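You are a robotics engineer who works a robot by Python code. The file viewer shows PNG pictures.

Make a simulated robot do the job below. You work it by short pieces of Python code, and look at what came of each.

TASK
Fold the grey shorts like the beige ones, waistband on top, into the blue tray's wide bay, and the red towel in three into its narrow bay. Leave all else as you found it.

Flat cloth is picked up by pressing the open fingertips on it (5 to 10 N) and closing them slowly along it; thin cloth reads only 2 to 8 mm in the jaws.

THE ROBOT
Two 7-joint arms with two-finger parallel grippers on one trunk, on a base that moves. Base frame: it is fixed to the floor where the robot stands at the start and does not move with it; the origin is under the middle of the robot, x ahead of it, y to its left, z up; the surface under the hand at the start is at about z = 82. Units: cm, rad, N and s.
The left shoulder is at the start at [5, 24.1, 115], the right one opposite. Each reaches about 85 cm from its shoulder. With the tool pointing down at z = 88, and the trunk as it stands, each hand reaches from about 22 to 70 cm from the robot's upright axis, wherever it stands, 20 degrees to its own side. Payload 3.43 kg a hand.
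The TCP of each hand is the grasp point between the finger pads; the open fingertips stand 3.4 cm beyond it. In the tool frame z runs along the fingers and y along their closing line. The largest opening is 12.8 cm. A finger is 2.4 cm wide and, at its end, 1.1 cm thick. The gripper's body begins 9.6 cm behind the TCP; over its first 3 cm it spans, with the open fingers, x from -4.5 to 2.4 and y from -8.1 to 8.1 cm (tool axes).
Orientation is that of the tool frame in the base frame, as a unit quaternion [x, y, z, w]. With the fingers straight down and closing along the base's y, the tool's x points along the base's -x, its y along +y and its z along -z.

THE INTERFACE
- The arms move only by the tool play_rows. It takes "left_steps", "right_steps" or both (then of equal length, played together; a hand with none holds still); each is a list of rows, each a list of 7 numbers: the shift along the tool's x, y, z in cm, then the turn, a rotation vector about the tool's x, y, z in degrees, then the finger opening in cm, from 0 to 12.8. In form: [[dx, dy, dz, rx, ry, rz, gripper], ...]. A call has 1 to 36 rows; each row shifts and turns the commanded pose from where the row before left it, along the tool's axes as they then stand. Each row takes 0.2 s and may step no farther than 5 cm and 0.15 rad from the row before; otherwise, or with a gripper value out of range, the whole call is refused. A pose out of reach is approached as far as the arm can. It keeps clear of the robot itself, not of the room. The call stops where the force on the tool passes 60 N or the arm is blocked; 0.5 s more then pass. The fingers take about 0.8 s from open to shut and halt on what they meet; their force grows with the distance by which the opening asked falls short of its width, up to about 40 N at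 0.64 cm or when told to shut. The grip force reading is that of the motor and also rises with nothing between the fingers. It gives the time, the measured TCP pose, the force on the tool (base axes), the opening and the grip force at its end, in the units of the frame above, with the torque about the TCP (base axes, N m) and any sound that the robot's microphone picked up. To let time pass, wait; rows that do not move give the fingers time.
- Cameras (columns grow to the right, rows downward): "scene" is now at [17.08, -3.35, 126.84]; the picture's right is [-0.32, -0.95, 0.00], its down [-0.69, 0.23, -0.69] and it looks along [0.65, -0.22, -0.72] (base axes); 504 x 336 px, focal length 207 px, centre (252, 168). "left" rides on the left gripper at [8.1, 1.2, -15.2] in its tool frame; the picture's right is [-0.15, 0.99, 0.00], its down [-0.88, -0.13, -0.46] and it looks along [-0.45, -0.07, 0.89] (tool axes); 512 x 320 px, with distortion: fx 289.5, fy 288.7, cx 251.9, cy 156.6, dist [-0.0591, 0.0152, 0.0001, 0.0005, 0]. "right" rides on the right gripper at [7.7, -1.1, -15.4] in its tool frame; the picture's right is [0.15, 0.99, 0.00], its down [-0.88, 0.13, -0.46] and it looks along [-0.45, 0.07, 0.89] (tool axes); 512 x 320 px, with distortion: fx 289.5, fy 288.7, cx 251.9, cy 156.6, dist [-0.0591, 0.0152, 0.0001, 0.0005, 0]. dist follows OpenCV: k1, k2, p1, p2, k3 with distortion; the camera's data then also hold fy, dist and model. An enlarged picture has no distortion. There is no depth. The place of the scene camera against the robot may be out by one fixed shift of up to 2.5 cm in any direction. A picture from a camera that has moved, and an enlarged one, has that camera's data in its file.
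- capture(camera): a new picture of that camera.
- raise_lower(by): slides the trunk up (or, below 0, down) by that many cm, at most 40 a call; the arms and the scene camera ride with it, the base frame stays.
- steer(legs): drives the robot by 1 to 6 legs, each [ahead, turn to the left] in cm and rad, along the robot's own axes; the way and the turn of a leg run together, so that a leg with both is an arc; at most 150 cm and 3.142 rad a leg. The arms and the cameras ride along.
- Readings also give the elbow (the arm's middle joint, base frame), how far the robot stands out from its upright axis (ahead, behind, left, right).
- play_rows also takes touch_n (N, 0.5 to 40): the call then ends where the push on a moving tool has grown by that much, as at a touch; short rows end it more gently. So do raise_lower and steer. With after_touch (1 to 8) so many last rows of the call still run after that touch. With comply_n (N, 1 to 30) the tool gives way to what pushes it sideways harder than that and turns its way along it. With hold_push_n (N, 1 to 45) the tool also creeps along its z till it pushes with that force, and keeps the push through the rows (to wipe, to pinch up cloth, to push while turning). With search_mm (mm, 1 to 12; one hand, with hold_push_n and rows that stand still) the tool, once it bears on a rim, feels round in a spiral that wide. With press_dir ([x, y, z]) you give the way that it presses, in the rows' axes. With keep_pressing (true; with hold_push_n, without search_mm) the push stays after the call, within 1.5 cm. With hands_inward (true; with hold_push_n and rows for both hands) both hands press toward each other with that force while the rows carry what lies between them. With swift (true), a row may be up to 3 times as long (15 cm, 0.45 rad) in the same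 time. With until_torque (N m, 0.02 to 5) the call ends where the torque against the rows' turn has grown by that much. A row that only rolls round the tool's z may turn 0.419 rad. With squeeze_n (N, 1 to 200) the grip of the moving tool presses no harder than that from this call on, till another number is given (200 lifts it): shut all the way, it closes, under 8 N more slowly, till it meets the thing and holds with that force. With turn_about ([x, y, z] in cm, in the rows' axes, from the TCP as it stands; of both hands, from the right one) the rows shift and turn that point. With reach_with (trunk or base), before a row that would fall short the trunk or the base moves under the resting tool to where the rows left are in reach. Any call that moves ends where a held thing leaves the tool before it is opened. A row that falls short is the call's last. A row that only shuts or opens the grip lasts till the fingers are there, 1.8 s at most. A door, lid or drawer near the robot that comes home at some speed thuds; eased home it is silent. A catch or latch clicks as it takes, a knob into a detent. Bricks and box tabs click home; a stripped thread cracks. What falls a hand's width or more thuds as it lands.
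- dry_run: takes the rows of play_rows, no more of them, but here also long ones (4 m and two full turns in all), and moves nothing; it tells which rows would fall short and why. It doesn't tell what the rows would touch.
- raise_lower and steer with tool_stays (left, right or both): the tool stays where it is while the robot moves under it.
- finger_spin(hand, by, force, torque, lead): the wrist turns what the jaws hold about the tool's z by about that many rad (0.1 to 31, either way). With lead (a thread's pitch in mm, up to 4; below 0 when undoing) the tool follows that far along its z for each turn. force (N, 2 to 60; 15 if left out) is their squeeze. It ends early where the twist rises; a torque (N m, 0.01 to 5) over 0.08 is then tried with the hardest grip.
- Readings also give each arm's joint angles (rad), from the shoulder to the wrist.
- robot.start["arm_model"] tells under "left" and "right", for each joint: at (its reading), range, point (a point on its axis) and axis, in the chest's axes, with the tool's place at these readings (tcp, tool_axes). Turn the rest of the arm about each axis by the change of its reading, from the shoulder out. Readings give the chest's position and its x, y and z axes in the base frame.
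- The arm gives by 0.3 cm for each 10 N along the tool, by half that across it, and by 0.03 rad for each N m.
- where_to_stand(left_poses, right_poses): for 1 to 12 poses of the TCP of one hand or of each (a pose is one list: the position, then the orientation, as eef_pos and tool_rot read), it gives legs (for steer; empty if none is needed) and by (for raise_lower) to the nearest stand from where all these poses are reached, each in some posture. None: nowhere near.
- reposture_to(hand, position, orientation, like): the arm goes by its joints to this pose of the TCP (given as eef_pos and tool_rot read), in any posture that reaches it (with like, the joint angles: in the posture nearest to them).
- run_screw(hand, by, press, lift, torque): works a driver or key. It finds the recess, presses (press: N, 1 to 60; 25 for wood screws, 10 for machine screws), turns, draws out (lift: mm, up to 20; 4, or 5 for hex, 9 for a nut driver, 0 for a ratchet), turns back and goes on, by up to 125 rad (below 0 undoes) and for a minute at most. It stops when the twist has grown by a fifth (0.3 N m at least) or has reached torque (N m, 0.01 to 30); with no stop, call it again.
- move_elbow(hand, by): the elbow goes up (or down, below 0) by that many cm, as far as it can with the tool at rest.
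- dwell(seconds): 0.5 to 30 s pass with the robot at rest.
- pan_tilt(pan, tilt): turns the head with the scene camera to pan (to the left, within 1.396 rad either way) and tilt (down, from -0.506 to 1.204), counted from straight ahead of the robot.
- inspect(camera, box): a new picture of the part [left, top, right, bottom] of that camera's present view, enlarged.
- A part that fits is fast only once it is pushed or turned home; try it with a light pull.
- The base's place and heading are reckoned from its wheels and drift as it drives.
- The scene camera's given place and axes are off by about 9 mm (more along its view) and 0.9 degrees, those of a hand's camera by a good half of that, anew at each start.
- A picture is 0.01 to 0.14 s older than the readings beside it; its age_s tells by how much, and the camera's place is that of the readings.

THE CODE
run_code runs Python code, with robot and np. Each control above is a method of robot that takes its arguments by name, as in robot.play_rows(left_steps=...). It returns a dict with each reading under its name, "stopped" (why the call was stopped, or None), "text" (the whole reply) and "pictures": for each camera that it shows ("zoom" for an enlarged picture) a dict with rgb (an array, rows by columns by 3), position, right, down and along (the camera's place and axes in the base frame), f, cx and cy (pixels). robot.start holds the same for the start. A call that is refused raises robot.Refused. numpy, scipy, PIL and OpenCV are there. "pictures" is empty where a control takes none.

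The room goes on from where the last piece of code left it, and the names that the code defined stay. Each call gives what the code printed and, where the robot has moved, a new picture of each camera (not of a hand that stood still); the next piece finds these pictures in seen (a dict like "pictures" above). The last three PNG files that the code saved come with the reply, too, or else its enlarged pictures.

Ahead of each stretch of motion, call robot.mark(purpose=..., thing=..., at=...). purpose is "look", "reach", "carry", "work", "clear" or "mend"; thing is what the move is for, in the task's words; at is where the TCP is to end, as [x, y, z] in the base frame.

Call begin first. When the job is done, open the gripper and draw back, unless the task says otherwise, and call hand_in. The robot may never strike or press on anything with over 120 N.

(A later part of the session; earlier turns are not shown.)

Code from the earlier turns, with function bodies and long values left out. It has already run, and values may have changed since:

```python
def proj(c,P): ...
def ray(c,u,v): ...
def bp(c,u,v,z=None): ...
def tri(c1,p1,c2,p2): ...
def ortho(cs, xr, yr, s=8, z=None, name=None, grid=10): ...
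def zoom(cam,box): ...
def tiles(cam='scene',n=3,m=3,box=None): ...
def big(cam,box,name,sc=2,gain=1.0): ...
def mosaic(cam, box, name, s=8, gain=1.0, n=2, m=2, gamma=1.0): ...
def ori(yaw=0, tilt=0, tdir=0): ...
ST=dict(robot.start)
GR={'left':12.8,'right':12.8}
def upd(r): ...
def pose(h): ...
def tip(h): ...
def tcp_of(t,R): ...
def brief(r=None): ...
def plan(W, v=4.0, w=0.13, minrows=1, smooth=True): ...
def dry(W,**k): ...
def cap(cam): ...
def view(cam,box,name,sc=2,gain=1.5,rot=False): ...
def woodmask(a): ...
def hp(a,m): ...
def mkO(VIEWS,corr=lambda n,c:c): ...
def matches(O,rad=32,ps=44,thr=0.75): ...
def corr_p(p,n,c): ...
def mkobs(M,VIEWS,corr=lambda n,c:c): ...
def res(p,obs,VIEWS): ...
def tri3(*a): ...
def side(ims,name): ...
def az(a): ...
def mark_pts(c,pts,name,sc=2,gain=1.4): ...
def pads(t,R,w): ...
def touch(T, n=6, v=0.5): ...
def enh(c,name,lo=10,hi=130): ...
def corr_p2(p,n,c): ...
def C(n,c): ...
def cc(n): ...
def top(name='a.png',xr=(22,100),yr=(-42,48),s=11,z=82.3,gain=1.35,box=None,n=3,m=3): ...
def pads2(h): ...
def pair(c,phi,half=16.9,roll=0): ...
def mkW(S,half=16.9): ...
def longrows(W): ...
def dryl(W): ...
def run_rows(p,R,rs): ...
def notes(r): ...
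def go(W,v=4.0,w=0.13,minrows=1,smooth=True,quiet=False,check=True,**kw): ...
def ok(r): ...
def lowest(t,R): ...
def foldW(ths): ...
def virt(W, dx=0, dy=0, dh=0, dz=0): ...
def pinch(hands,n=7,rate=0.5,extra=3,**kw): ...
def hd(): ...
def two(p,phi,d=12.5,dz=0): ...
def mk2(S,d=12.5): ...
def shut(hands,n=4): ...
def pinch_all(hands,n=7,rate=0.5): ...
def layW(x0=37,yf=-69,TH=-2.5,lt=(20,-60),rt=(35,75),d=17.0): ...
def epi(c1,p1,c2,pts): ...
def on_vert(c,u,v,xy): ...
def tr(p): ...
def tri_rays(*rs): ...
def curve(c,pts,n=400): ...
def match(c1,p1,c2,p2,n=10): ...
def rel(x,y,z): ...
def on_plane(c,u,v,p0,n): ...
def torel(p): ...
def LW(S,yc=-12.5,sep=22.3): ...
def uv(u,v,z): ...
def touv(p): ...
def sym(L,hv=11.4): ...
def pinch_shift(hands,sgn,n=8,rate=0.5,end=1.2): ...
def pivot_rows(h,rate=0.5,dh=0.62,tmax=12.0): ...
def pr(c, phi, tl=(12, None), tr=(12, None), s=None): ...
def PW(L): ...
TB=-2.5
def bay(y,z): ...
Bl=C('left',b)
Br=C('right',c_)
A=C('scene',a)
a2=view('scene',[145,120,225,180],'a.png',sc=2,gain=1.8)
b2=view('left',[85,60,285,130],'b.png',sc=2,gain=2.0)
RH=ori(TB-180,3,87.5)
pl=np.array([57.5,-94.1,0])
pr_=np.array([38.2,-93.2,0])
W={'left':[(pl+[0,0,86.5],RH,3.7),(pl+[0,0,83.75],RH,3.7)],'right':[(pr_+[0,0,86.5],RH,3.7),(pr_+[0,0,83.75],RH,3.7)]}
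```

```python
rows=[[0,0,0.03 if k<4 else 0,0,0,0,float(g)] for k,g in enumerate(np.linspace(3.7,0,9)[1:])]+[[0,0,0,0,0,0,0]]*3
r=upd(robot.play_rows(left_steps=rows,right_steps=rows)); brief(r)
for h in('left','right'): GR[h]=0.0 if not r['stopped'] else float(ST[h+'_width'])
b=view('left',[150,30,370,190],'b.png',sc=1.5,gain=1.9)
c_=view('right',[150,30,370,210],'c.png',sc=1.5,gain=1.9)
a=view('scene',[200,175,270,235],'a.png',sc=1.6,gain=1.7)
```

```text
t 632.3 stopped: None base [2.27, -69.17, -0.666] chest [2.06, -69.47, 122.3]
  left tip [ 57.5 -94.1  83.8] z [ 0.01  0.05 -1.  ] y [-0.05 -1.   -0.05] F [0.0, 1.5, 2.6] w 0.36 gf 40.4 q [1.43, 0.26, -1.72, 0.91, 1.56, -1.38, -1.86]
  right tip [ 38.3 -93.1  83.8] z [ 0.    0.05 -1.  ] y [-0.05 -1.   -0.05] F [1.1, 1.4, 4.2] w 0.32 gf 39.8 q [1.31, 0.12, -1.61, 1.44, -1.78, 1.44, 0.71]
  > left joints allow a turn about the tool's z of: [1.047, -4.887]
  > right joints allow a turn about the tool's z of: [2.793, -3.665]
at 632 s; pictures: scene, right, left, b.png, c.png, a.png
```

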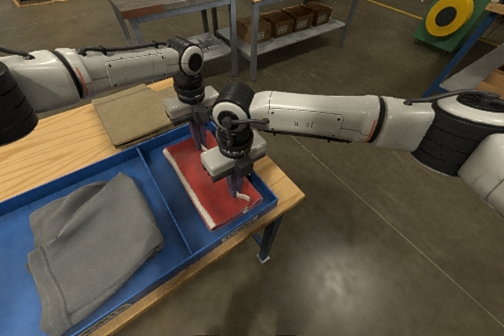

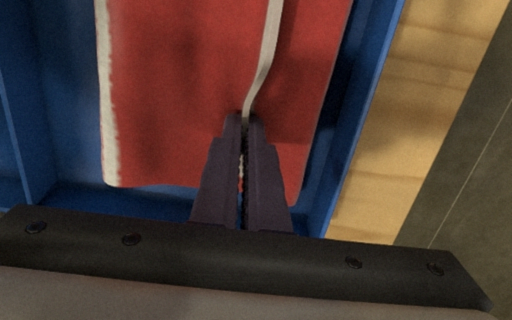

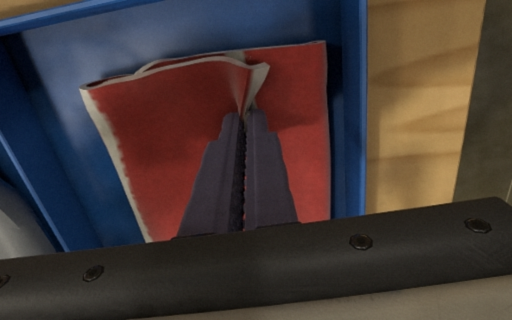

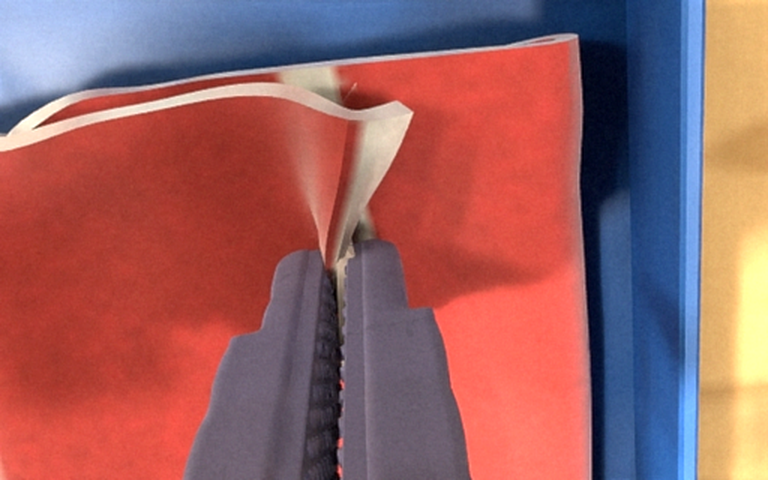

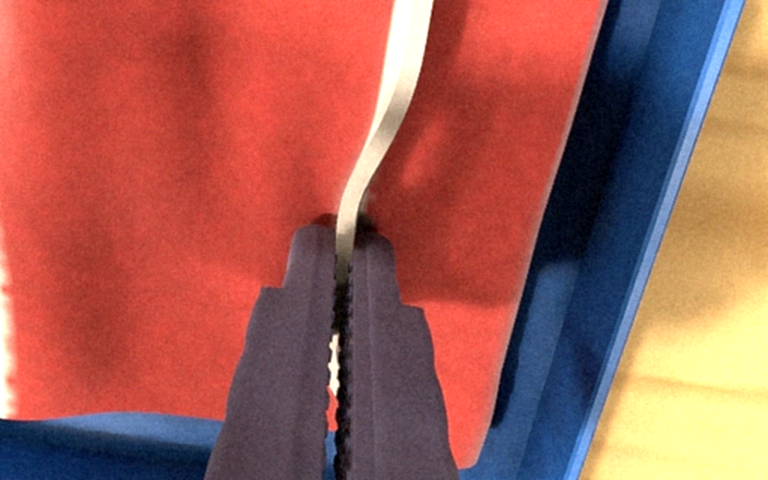

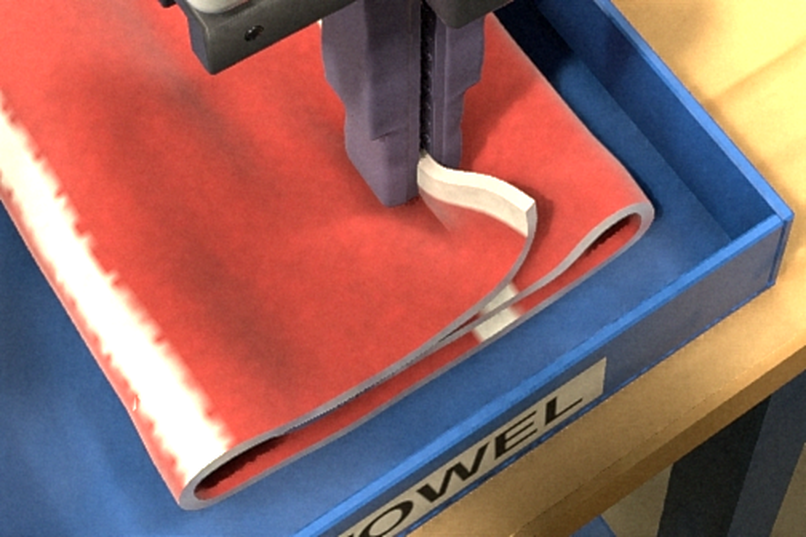

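```python
RH2=ori(TB-180,0,0)
W={h:[(tip(h)+[0,-0.5,1.1],ori(TB-180,2,87.5),0.0),(tip(h)+[-0.1,-2.6,1.1],RH2,0.0)] for h in('left','right')}
r=go(W,v=0.5,w=0.05)
b=view('left',[70,10,390,190],'b.png',sc=1.7,gain=1.9); Bl=C('left',b)
c_=view('right',[70,0,400,210],'c.png',sc=1.7,gain=1.9); Br=C('right',c_)
a=view('scene',[195,170,280,240],'a.png',sc=1.6,gain=1.7); A=C('scene',a)
```

```text
t 634.2 stopped: None base [2.27, -69.17, -0.666] chest [2.12, -69.5, 122.3]
  left tip [ 57.5 -96.7  84.7] z [ 0. -0. -1.] y [-0.04 -1.   -0.  ] F [0.6, 0.5, -1.2] w 0.36 gf 40.1 q [1.43, 0.21, -1.69, 0.84, 1.56, -1.37, -1.88]
  right tip [ 38.  -95.8  84.7] z [-0.    0.01 -1.  ] y [-0.05 -1.   -0.01] F [-1.3, 1.0, 1.1] w 0.28 gf 39.8 q [1.34, 0.15, -1.61, 1.44, -1.78, 1.47, 0.68]
  > left joints allow a turn about the tool's z of: [1.047, -4.887]
  > right joints allow a turn about the tool's z of: [2.618, -3.665]
at 634 s; pictures: scene, right, left, b.png, c.png, a.png
```

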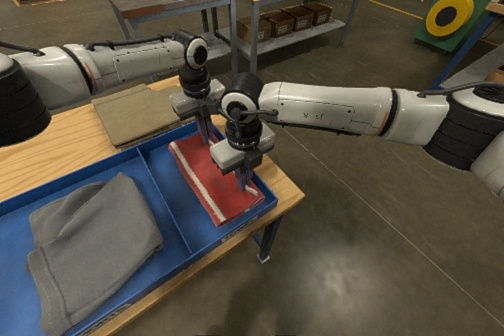

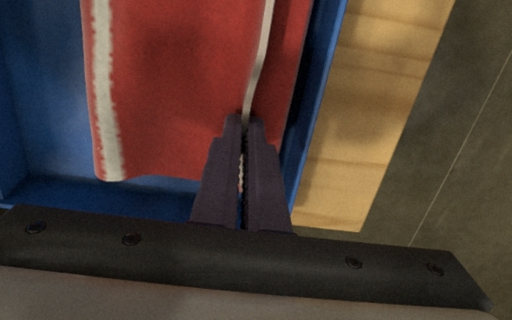

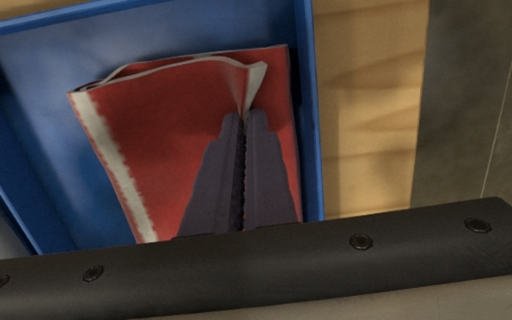

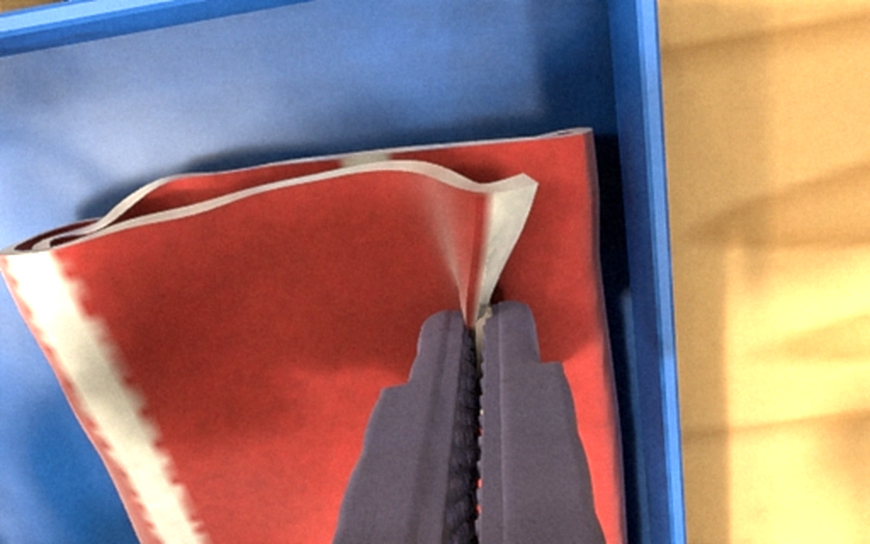

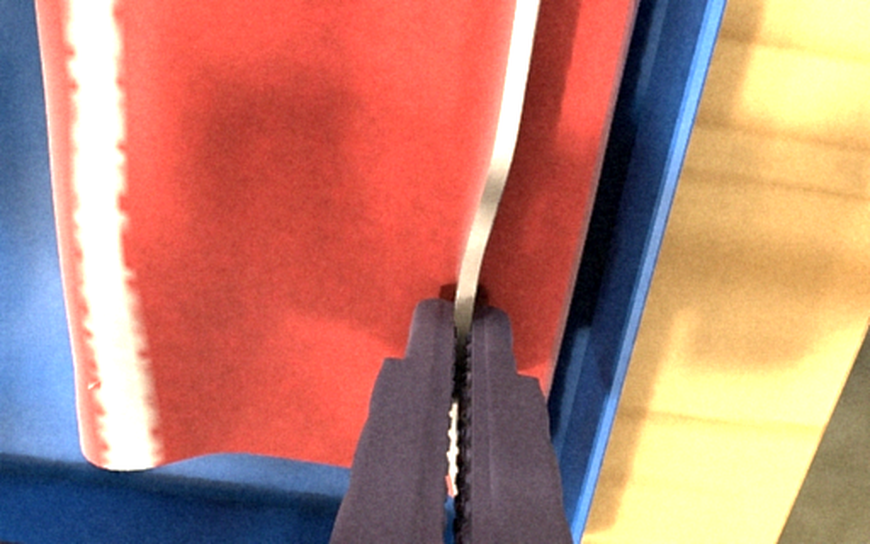

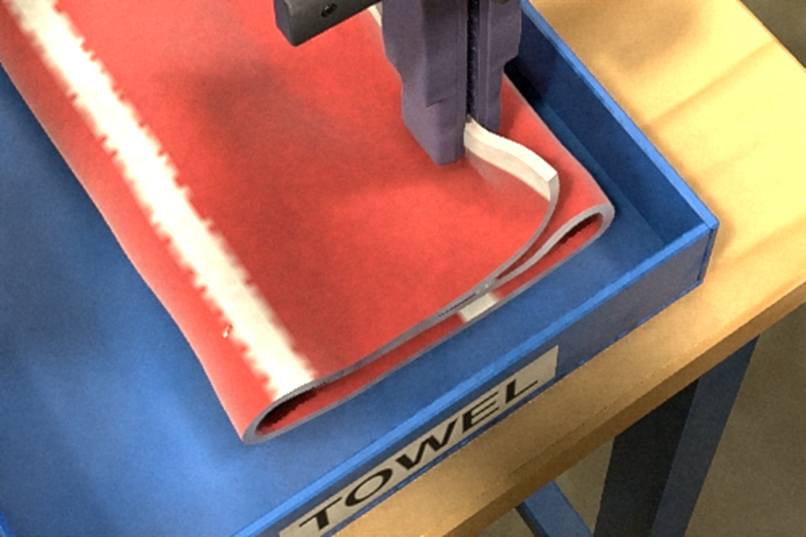

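```python
print('R near',tri3((A,(244,438)),(Br,(83,458))))
print('R stripe',tri3((A,(297,390)),(Br,(132,470))))
print('R far',bp(A,613,212,83.8).round(1), bp(Br,552,385,83.7).round(1),bp(Br,636,5,83.7).round(1))
print('L far',bp(Bl,592,131,83.6).round(1),bp(Bl,600,280,83.6).round(1),'L near',bp(Bl,0,255,85.5).round(1))
a2=view('scene',[150,120,230,180],'a.png',sc=2,gain=1.8); A2=C('scene',a2)
b2=view('left',[55,35,255,125],'b.png',sc=2,gain=2.0); Bl2=C('left',b2)
```

```text
R near (array([ 33. , -84.6,  84.8]), [0.06, 0.06])
R stripe (array([ 33.1, -86.5,  85.5]), [0.19, 0.19])
R far [ 32.4 -98.8  83.8] [ 36.6 -98.8  83.7] [ 47.  -99.3  83.7]
L far [  62.1 -100.4   83.6] [  58.5 -100.    83.6] L near [ 62.4 -86.5  85.5]
at 634 s; pictures: a.png, b.png
```

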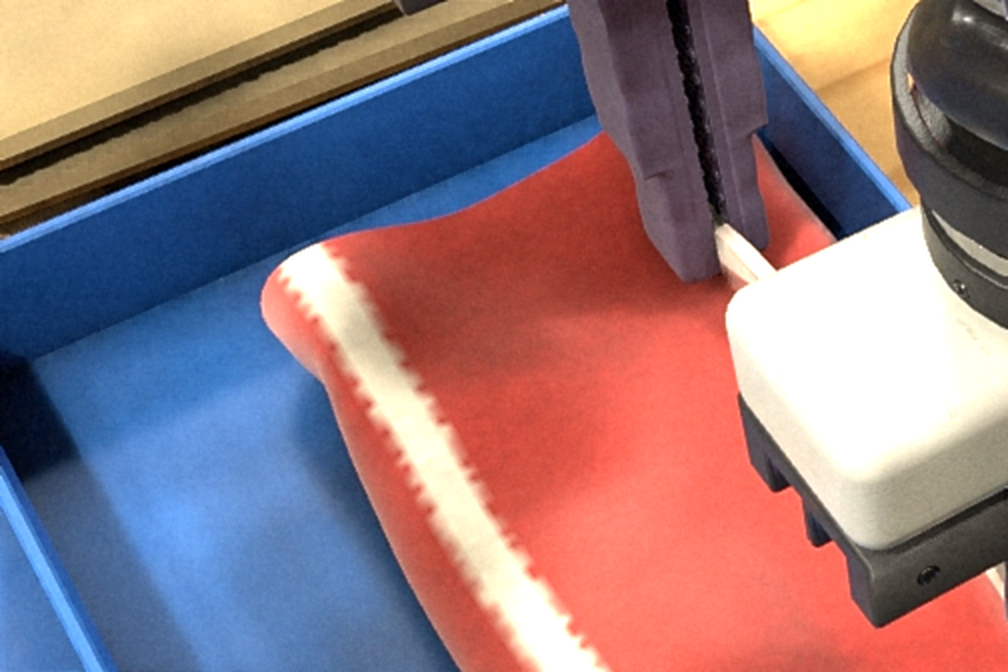

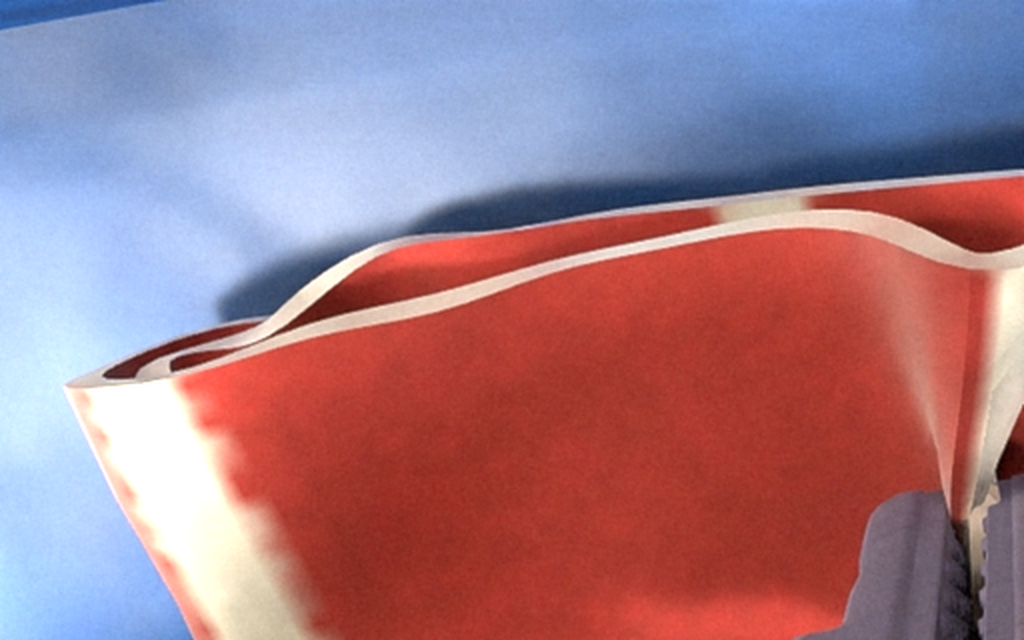

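```python
print('L near',tri3((A2,(262,298)),(Bl2,(65,387))),'stripe',tri3((A2,(302,251)),(Bl2,(130,385))))
W={h:[(tip(h)+[0,-1.2,0.4],RH2,2.8),(tip(h)+[0,-0.6,3.5],RH2,2.8),(tip(h)+[0.4,4.5,6.5],ori(TB-180,4,-90),2.8)] for h in('left','right')}
t=robot.dry_run(**plan(W,v=[0.3,1.6,2.5],w=0.08))['text']; print(t)
robot.mark(purpose='clear',thing='red towel',at=[float(x) for x in tcp_of(*W['right'][-1][:2])])
r=go(W,v=[0.3,1.6,2.5],w=0.08)
b=view('left',[90,30,340,130],'b.png',sc=2,gain=2.0); Bl=C('left',b)
c_=view('right',[70,0,400,210],'c.png',sc=1.7,gain=1.9); Br=C('right',c_)
a=view('scene',[150,120,285,235],'a.png',sc=2,gain=1.7); A=C('scene',a)
```

```text
L near (array([ 62.4, -86.3,  85.1]), [0.15, 0.15]) stripe (array([ 62.3, -87.7,  86.1]), [0.16, 0.16])
every row is in reach
t 636.5 stopped: None base [2.27, -69.18, -0.668] chest [2.11, -69.56, 122.58]
  left tip [ 57.9 -92.3  91.2] z [-0.01 -0.07 -1.  ] y [-0.04 -1.    0.07] F [-0.3, -1.0, -0.6] w 2.8 gf 0.0 q [1.53, 0.48, -1.65, 1.22, 1.59, -1.4, -1.78]
  right tip [ 38.4 -91.4  91.1] z [-0.   -0.08 -1.  ] y [-0.04 -1.    0.08] F [-0.3, -0.6, 0.2] w 2.8 gf 0.0 q [1.45, 0.02, -1.57, 1.49, -1.74, 1.61, 0.84]
  > left joints allow a turn about the tool's z of: [1.222, -4.712]
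  > right joints allow a turn about the tool's z of: [2.269, -3.84]
at 637 s; pictures: scene, right, left, b.png, c.png, a.png
```

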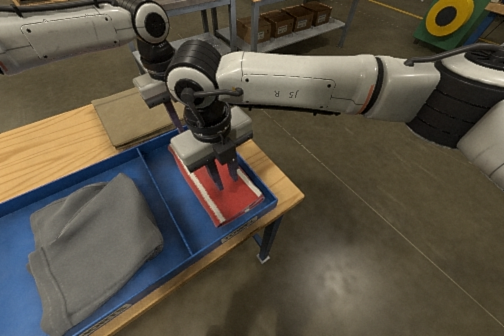

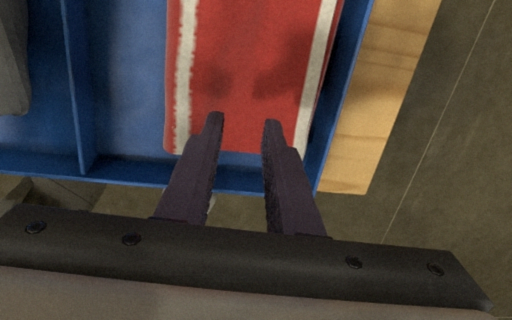

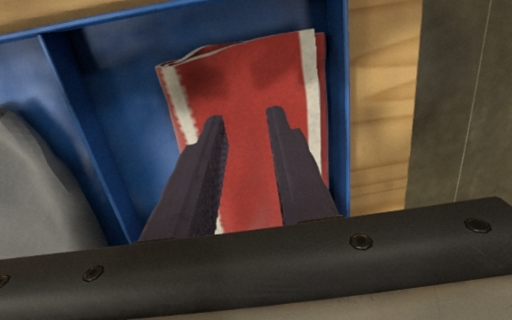

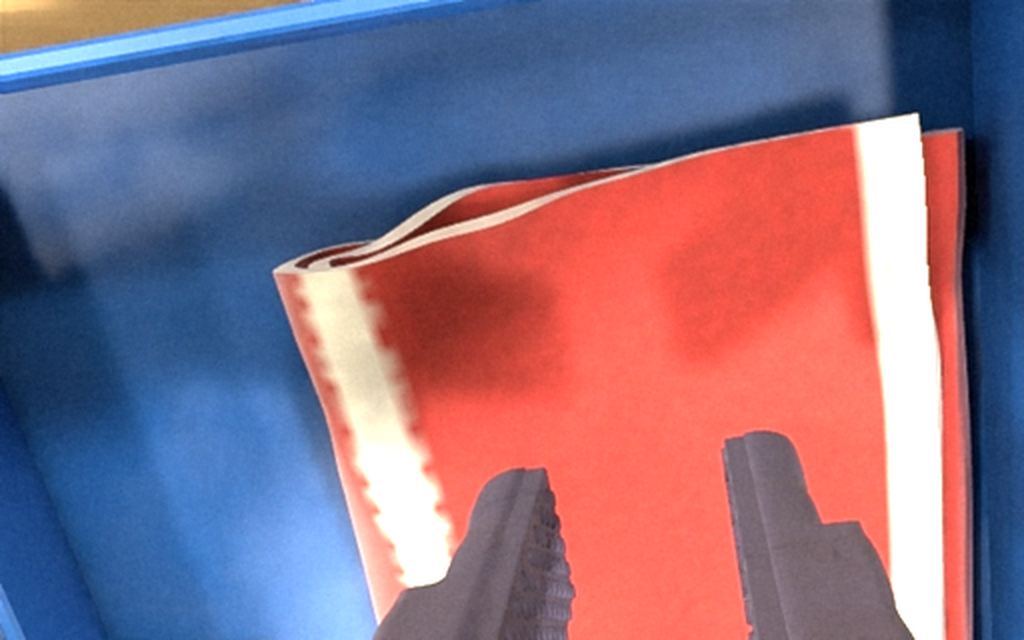

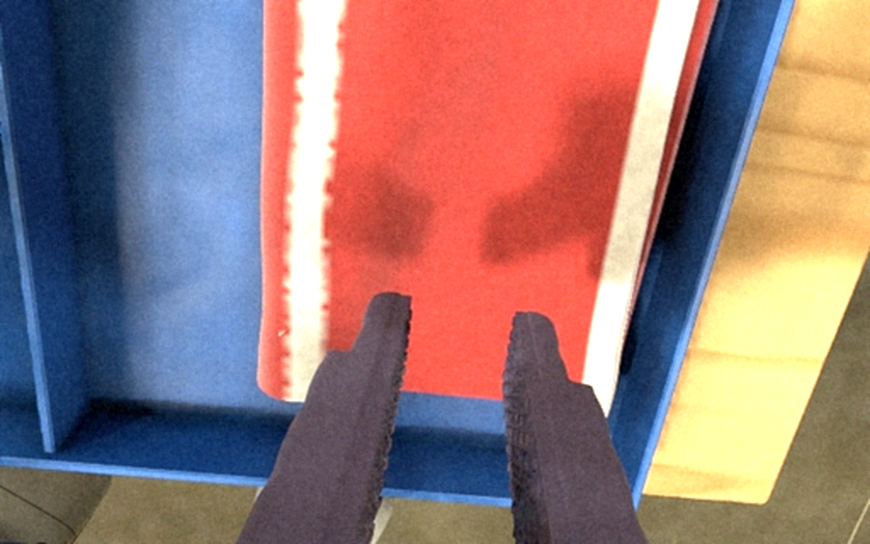

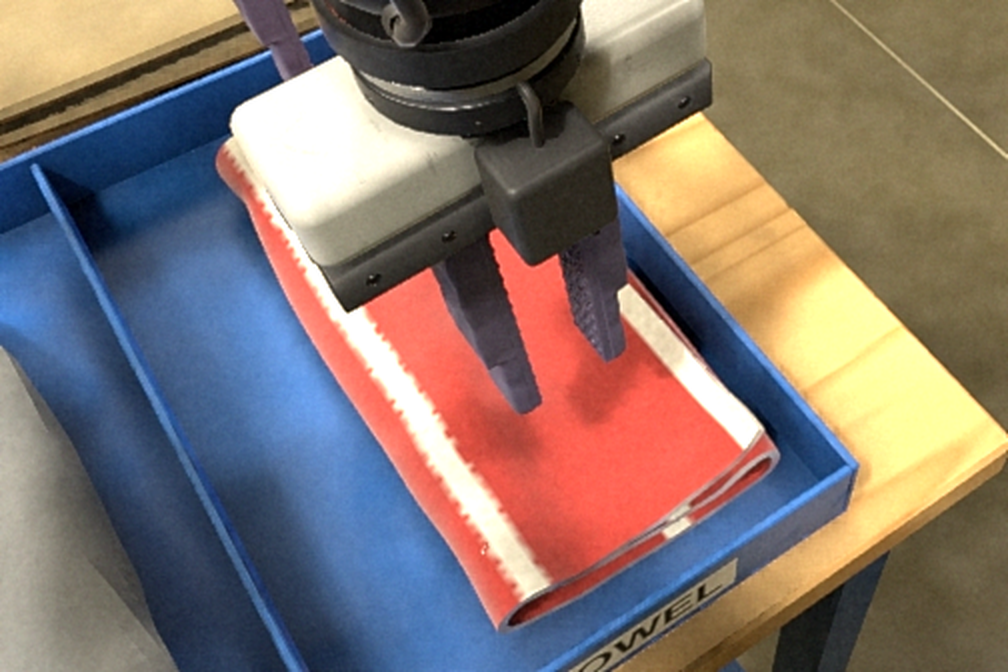

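```python
pl=np.array([60.3,-88.3,0]); pr_=np.array([36.5,-86.9,0])
robot.mark(purpose='work',thing='red towel',at=[float(x) for x in tcp_of(pr_+[0,0,84],RH2)])
RP=ori(TB-180,2,-90)
r=go({'left':[(pl+[0,0,88],RP,1.4),(pl+[0,0,85.2],RP,1.4)],'right':[(pr_+[0,0,88],RP,1.4),(pr_+[0,0,85.2],RP,1.4)]},v=[2,1.2],w=0.08,quiet=True)
if ok(r):
    r=go({'left':[(pl+[0,0,83.4],RP,1.4)],'right':[(pr_+[0,0,83.4],RP,1.4)]},v=0.4,touch_n=7)
b=view('left',[130,20,420,170],'b.png',sc=1.6,gain=2.0)
a=view('scene',[150,120,285,235],'a.png',sc=2,gain=1.7)
```

```text
t 640.2 stopped: None base [2.27, -69.17, -0.668] chest [2.04, -69.48, 122.54]
  left tip [ 60.3 -88.3  83.7] z [ 0.01 -0.03 -1.  ] y [-0.04 -1.    0.03] F [-0.1, 0.4, 5.9] w 1.4 gf 0.0 q [1.42, 0.53, -1.7, 1.17, 1.53, -1.29, -1.86]
  right tip [ 36.5 -86.9  83.6] z [ 0.   -0.03 -1.  ] y [-0.04 -1.    0.03] F [-1.5, 0.4, 7.0] w 1.4 gf 0.0 q [1.31, -0.02, -1.68, 1.51, -1.85, 1.48, 0.93]
  > left joints allow a turn about the tool's z of: [1.047, -4.887]
  > right joints allow a turn about the tool's z of: [2.443, -3.84]
at 642 s; pictures: scene, right, left, b.png, a.png
```

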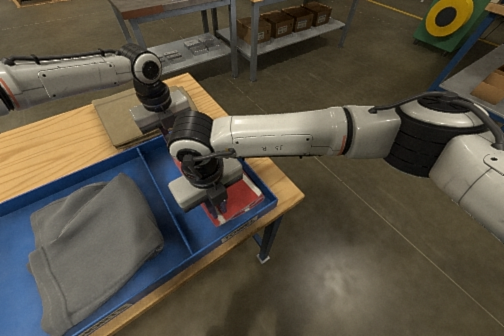

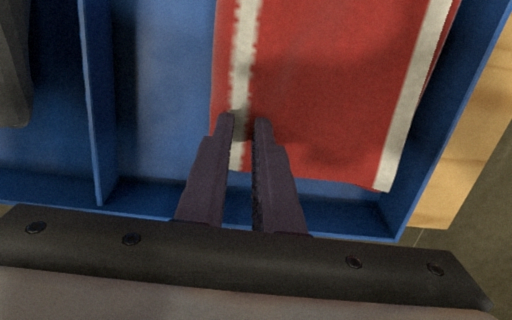

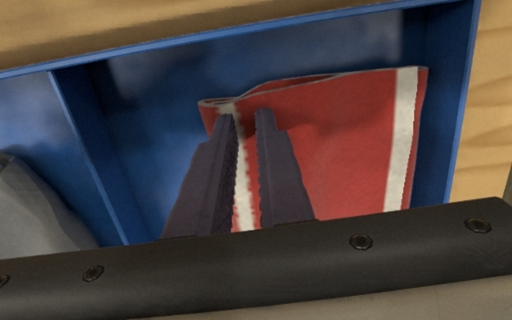

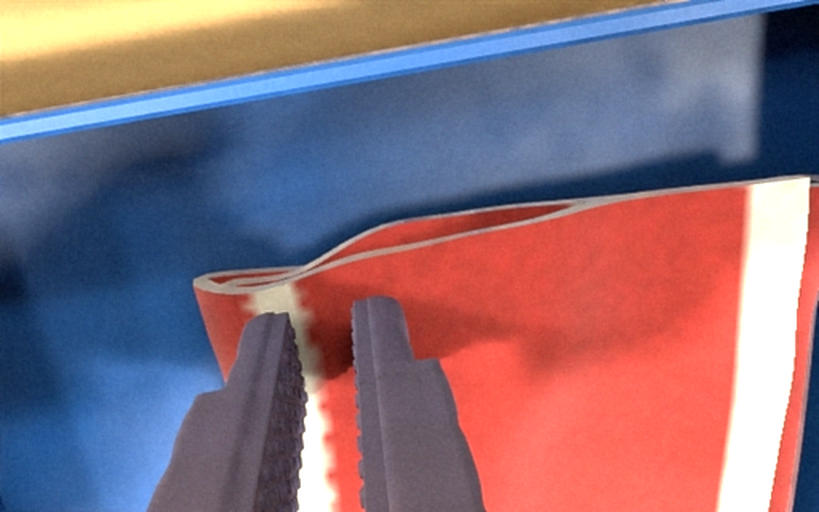

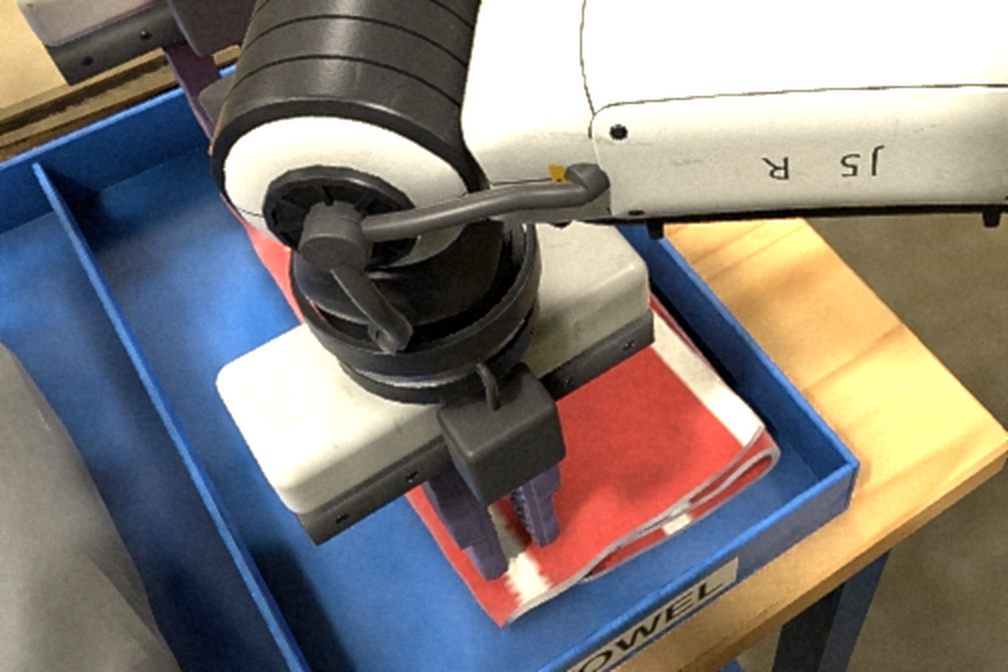

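```python
H=hd()
W={'left':[(tip('left')+[0,0,6],RP,2.5),((54,-76,103),ori(H-120,10,H),6),(rel(33,40,112),ori(H-90,15,H+20),9)],
   'right':[(tip('right')+[0,0,6],RP,2.5),((28,-98,100),ori(H-120,5,H),6),(rel(36,-28,108),ori(H-90,12,H),9)]}
t=robot.dry_run(**plan(W,v=[2.2,4,4],w=0.13))['text']; print(t)
robot.mark(purpose='clear',thing='red towel',at=[float(x) for x in tcp_of(*W['right'][-1][:2])])
r=go(W,v=[2.2,4,4],w=0.13)
ts=top('a.png',xr=(24,104),yr=(-110,-34),z=83.5,s=11,gain=1.5)
a=view('scene',[150,115,285,235],'b.png',sc=2,gain=1.7); A=C('scene',a)
c_=view('scene',[10,160,180,336],'c.png',sc=2,gain=1.7)
```

```text
every row is in reach
t 646.5 stopped: None base [2.28, -69.17, -0.666] chest [2.16, -69.52, 122.47]
  left tip [ 52.9 -58.4 111.7] z [ 0.24 -0.08 -0.97] y [ 0.76 -0.61  0.24] F [-0.7, 1.0, 0.1] w 9.04 gf 0.0 q [2.0, 1.58, -1.38, 2.26, 1.75, -1.91, -0.89]
  right tip [  12.9 -113.7  107.8] z [ 0.16 -0.13 -0.98] y [ 0.77 -0.61  0.21] F [-2.3, 0.1, 0.6] w 9.0 gf 0.1 q [1.64, 1.24, -1.17, 2.32, -1.42, 1.8, -0.48]
  > left joints allow a turn about the tool's z of: [2.094, -3.84]
  > right joints allow a turn about the tool's z of: [3.491, -2.443]
at 647 s; pictures: scene, right, left, a.png, b.png, c.png
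```

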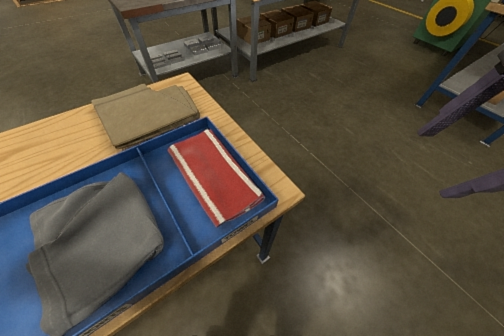

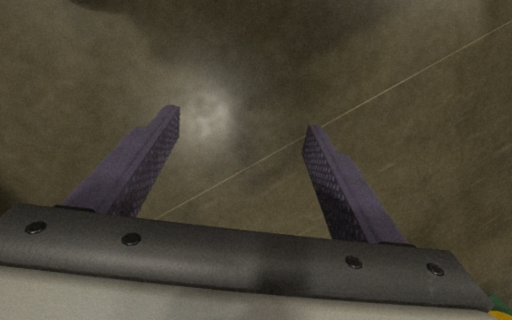

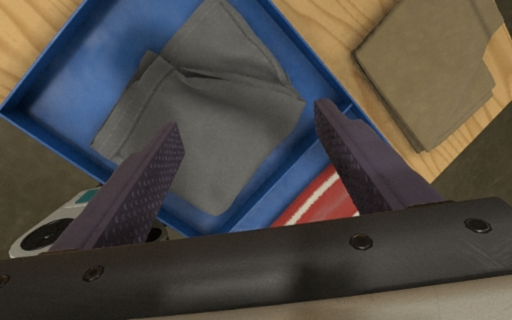

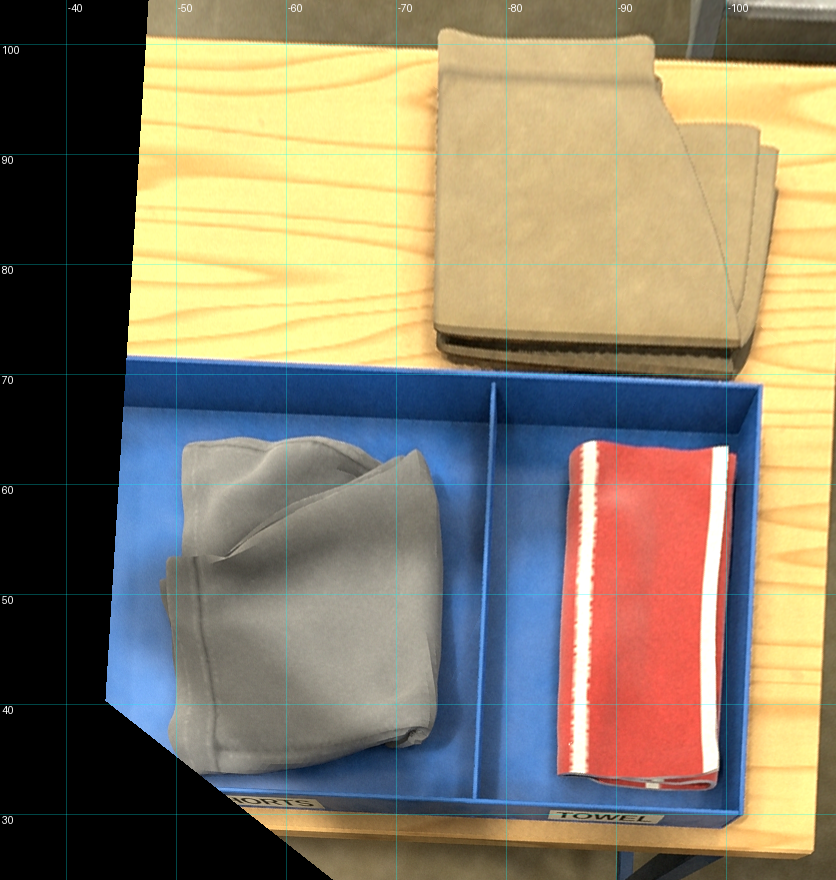

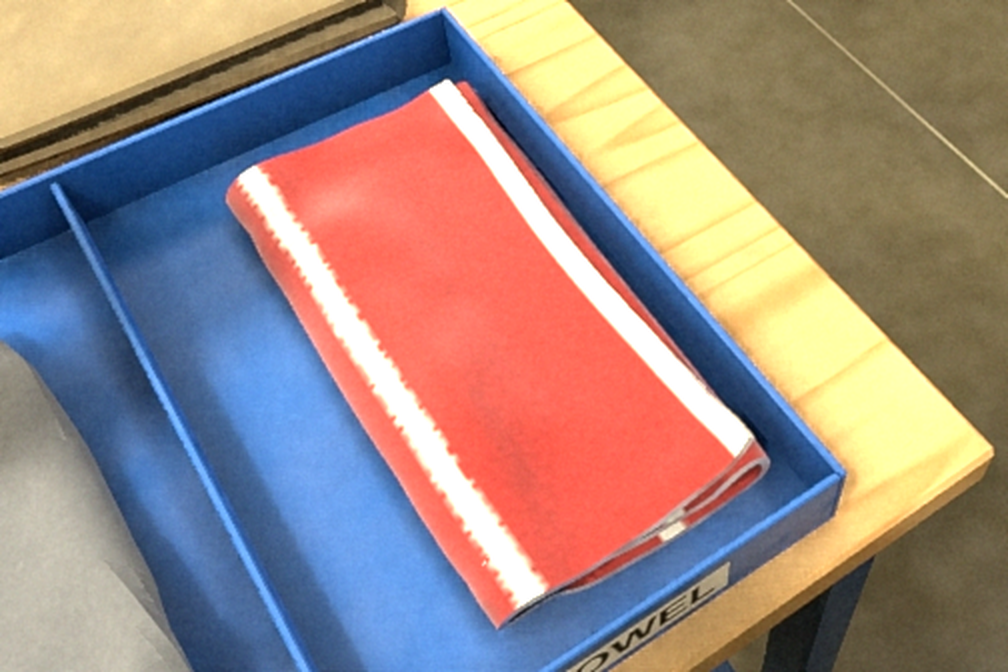

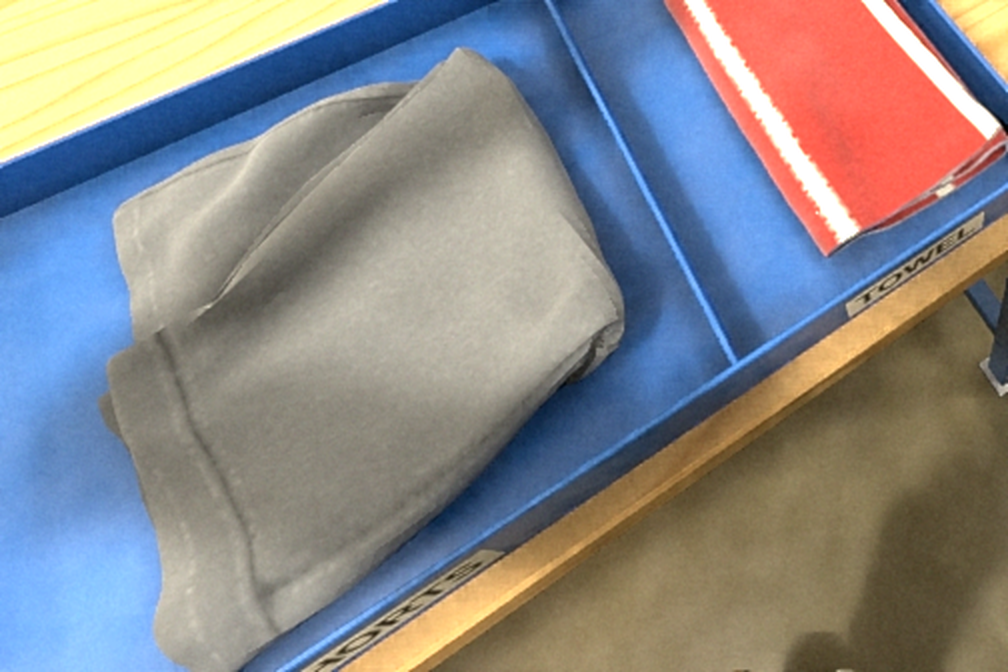

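```python
a=view('scene',[82,72,212,158],'a.png',sc=2,gain=1.6); A=C('scene',a)
b=view('left',[340,0,512,160],'b.png',sc=2,gain=1.8); Bl=C('left',b)
c_=view('left',[70,0,330,230],'c.png',sc=2,gain=1.9); Cl=C('left',c_)
```

```text
at 647 s; pictures: a.png, b.png, c.png
```

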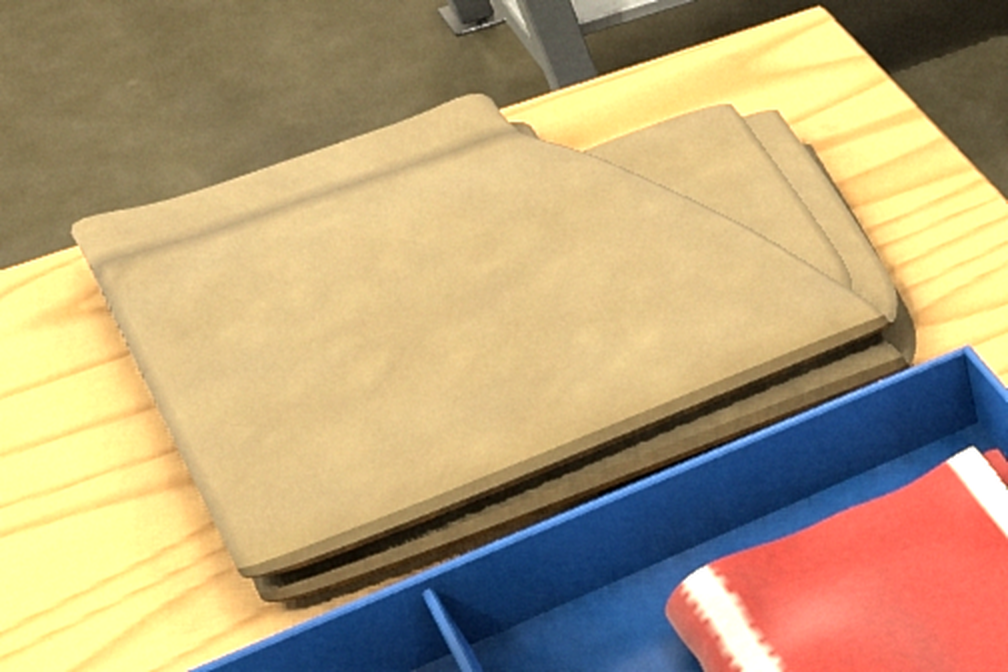

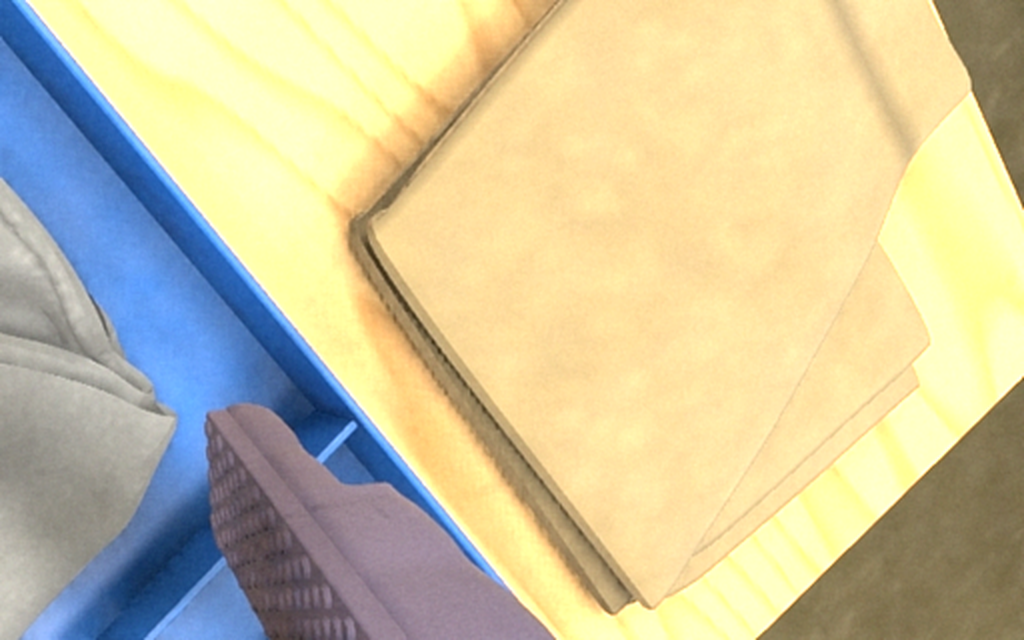

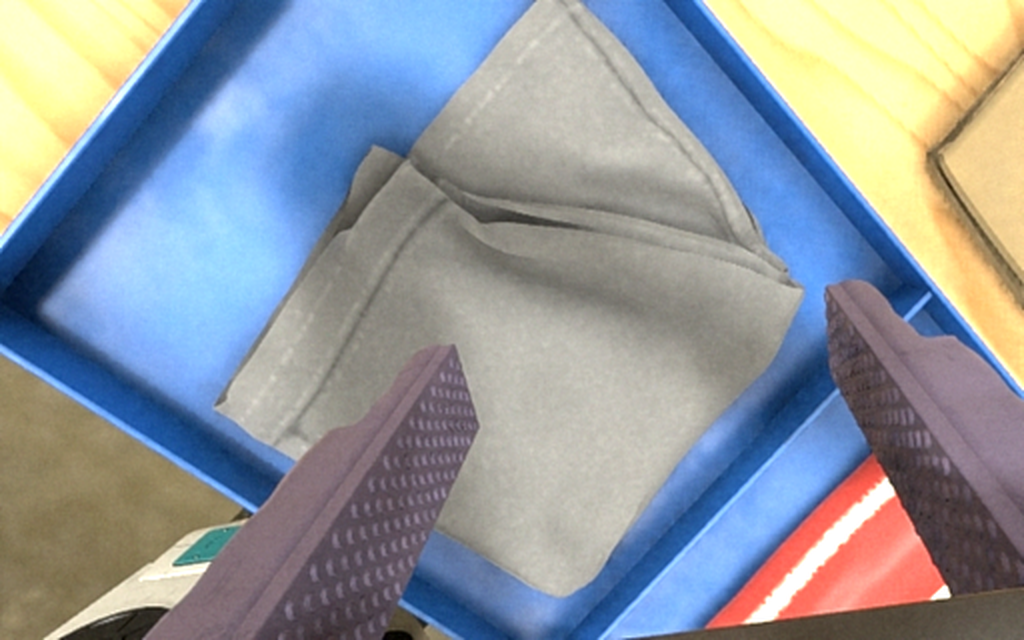

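```python
print('S waist outer',tri3((A,(487,97)),(Bl,(970,85))))
print('S hem outer',tri3((A,(730,105)),(Bl,(928,342))),tri3((A,(777,111)),(Bl,(918,383))))
print('S fold L',tri3((A,(243,574)),(Bl,(372,228))))
print('S fold R',tri3((A,(890,322)),(Bl,(650,607))))
g=view('scene',[10,160,180,336],'a.png',sc=2,gain=1.7); G=C('scene',g)
print('G waist outer',tri3((G,(106,362)),(Cl,(408,160))))
print('G waist outer lower',tri3((G,(98,400)),(Cl,(374,146))))
print('G seam',tri3((G,(158,333)),(Cl,(448,195))))
print('G fold far',tri3((G,(460,48)),(Cl,(803,290))))
print('G fold near',tri3((G,(620,320)),(Cl,(566,592))))
print('G hem outer',tri3((G,(113,212)),(Cl,(560,-15))))
for e in match(G,[(205,312),(240,268),(290,205),(350,145),(415,85),(458,49)],Cl,[(480,225),(560,228),(640,242),(720,262),(803,290)],7): print('edge',e)
```

```text
S waist outer (array([100. , -93.4,  83.4]), [0.12, 0.12])
S hem outer (array([  92.1, -103. ,   83.4]), [0.14, 0.14]) (array([  90.9, -104.9,   83. ]), [0.12, 0.12])
S fold L (array([ 73.5, -73.6,  84.2]), [0.02, 0.02])
S fold R (array([  72.3, -101.2,   83.7]), [0.07, 0.07])
G waist outer (array([ 52.1, -50. ,  85. ]), [0.04, 0.04])
G waist outer lower (array([ 51.5, -48.2,  83.1]), [0.06, 0.06])
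G seam (array([ 52. , -52.6,  85.1]), [0.02, 0.02])
G fold far (array([ 61.6, -72.1,  84.9]), [0.08, 0.08])
G fold near (array([ 36.9, -73.2,  85.2]), [0.04, 0.04])
G hem outer (array([ 64.3, -50.4,  82.8]), [0.21, 0.21])
edge (array([ 51.9, -54.8,  85. ]), 0.01)
edge (array([ 53.6, -57.1,  85. ]), 0.02)
edge (array([ 55.4, -59.6,  85.1]), 0.01)
edge (array([ 57. , -62.3,  85.1]), 0.01)
edge (array([ 58.5, -65.3,  85.1]), 0.02)
edge (array([ 60.1, -68.5,  85.1]), 0.01)
edge (array([ 61.5, -72. ,  85. ]), 0.05)
at 647 s; pictures: a.png
```

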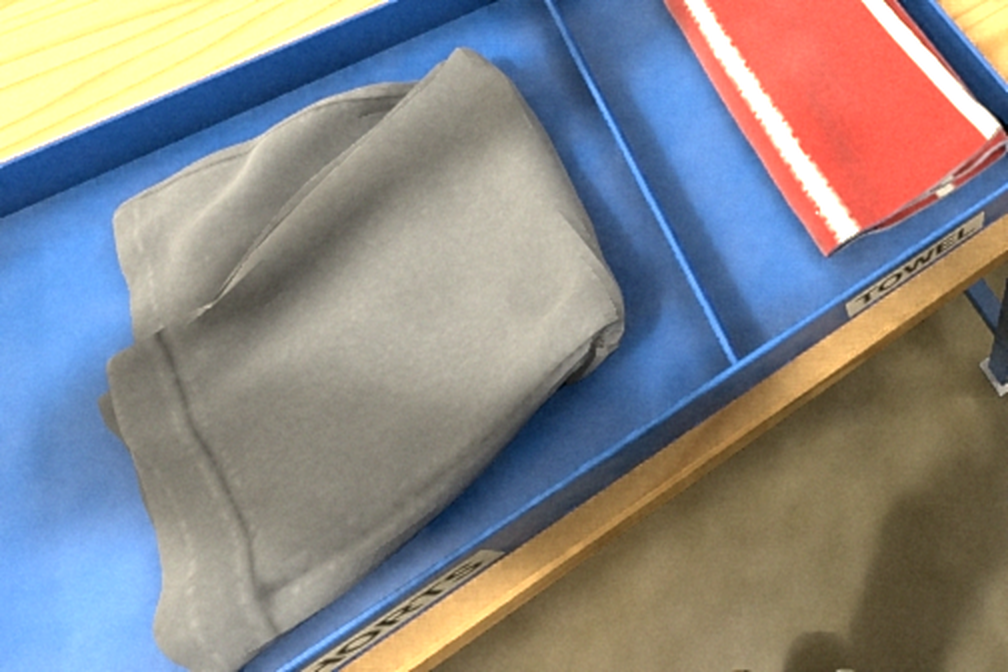

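```python
a=view('scene',[104,128,152,160],'a.png',sc=2,gain=1.9)
b=view('scene',[165,80,213,130],'b.png',sc=2,gain=1.8)
c_=view('left',[345,0,425,80],'c.png',sc=2,gain=1.8)
```

```text
at 647 s; pictures: a.png, b.png, c.png
```

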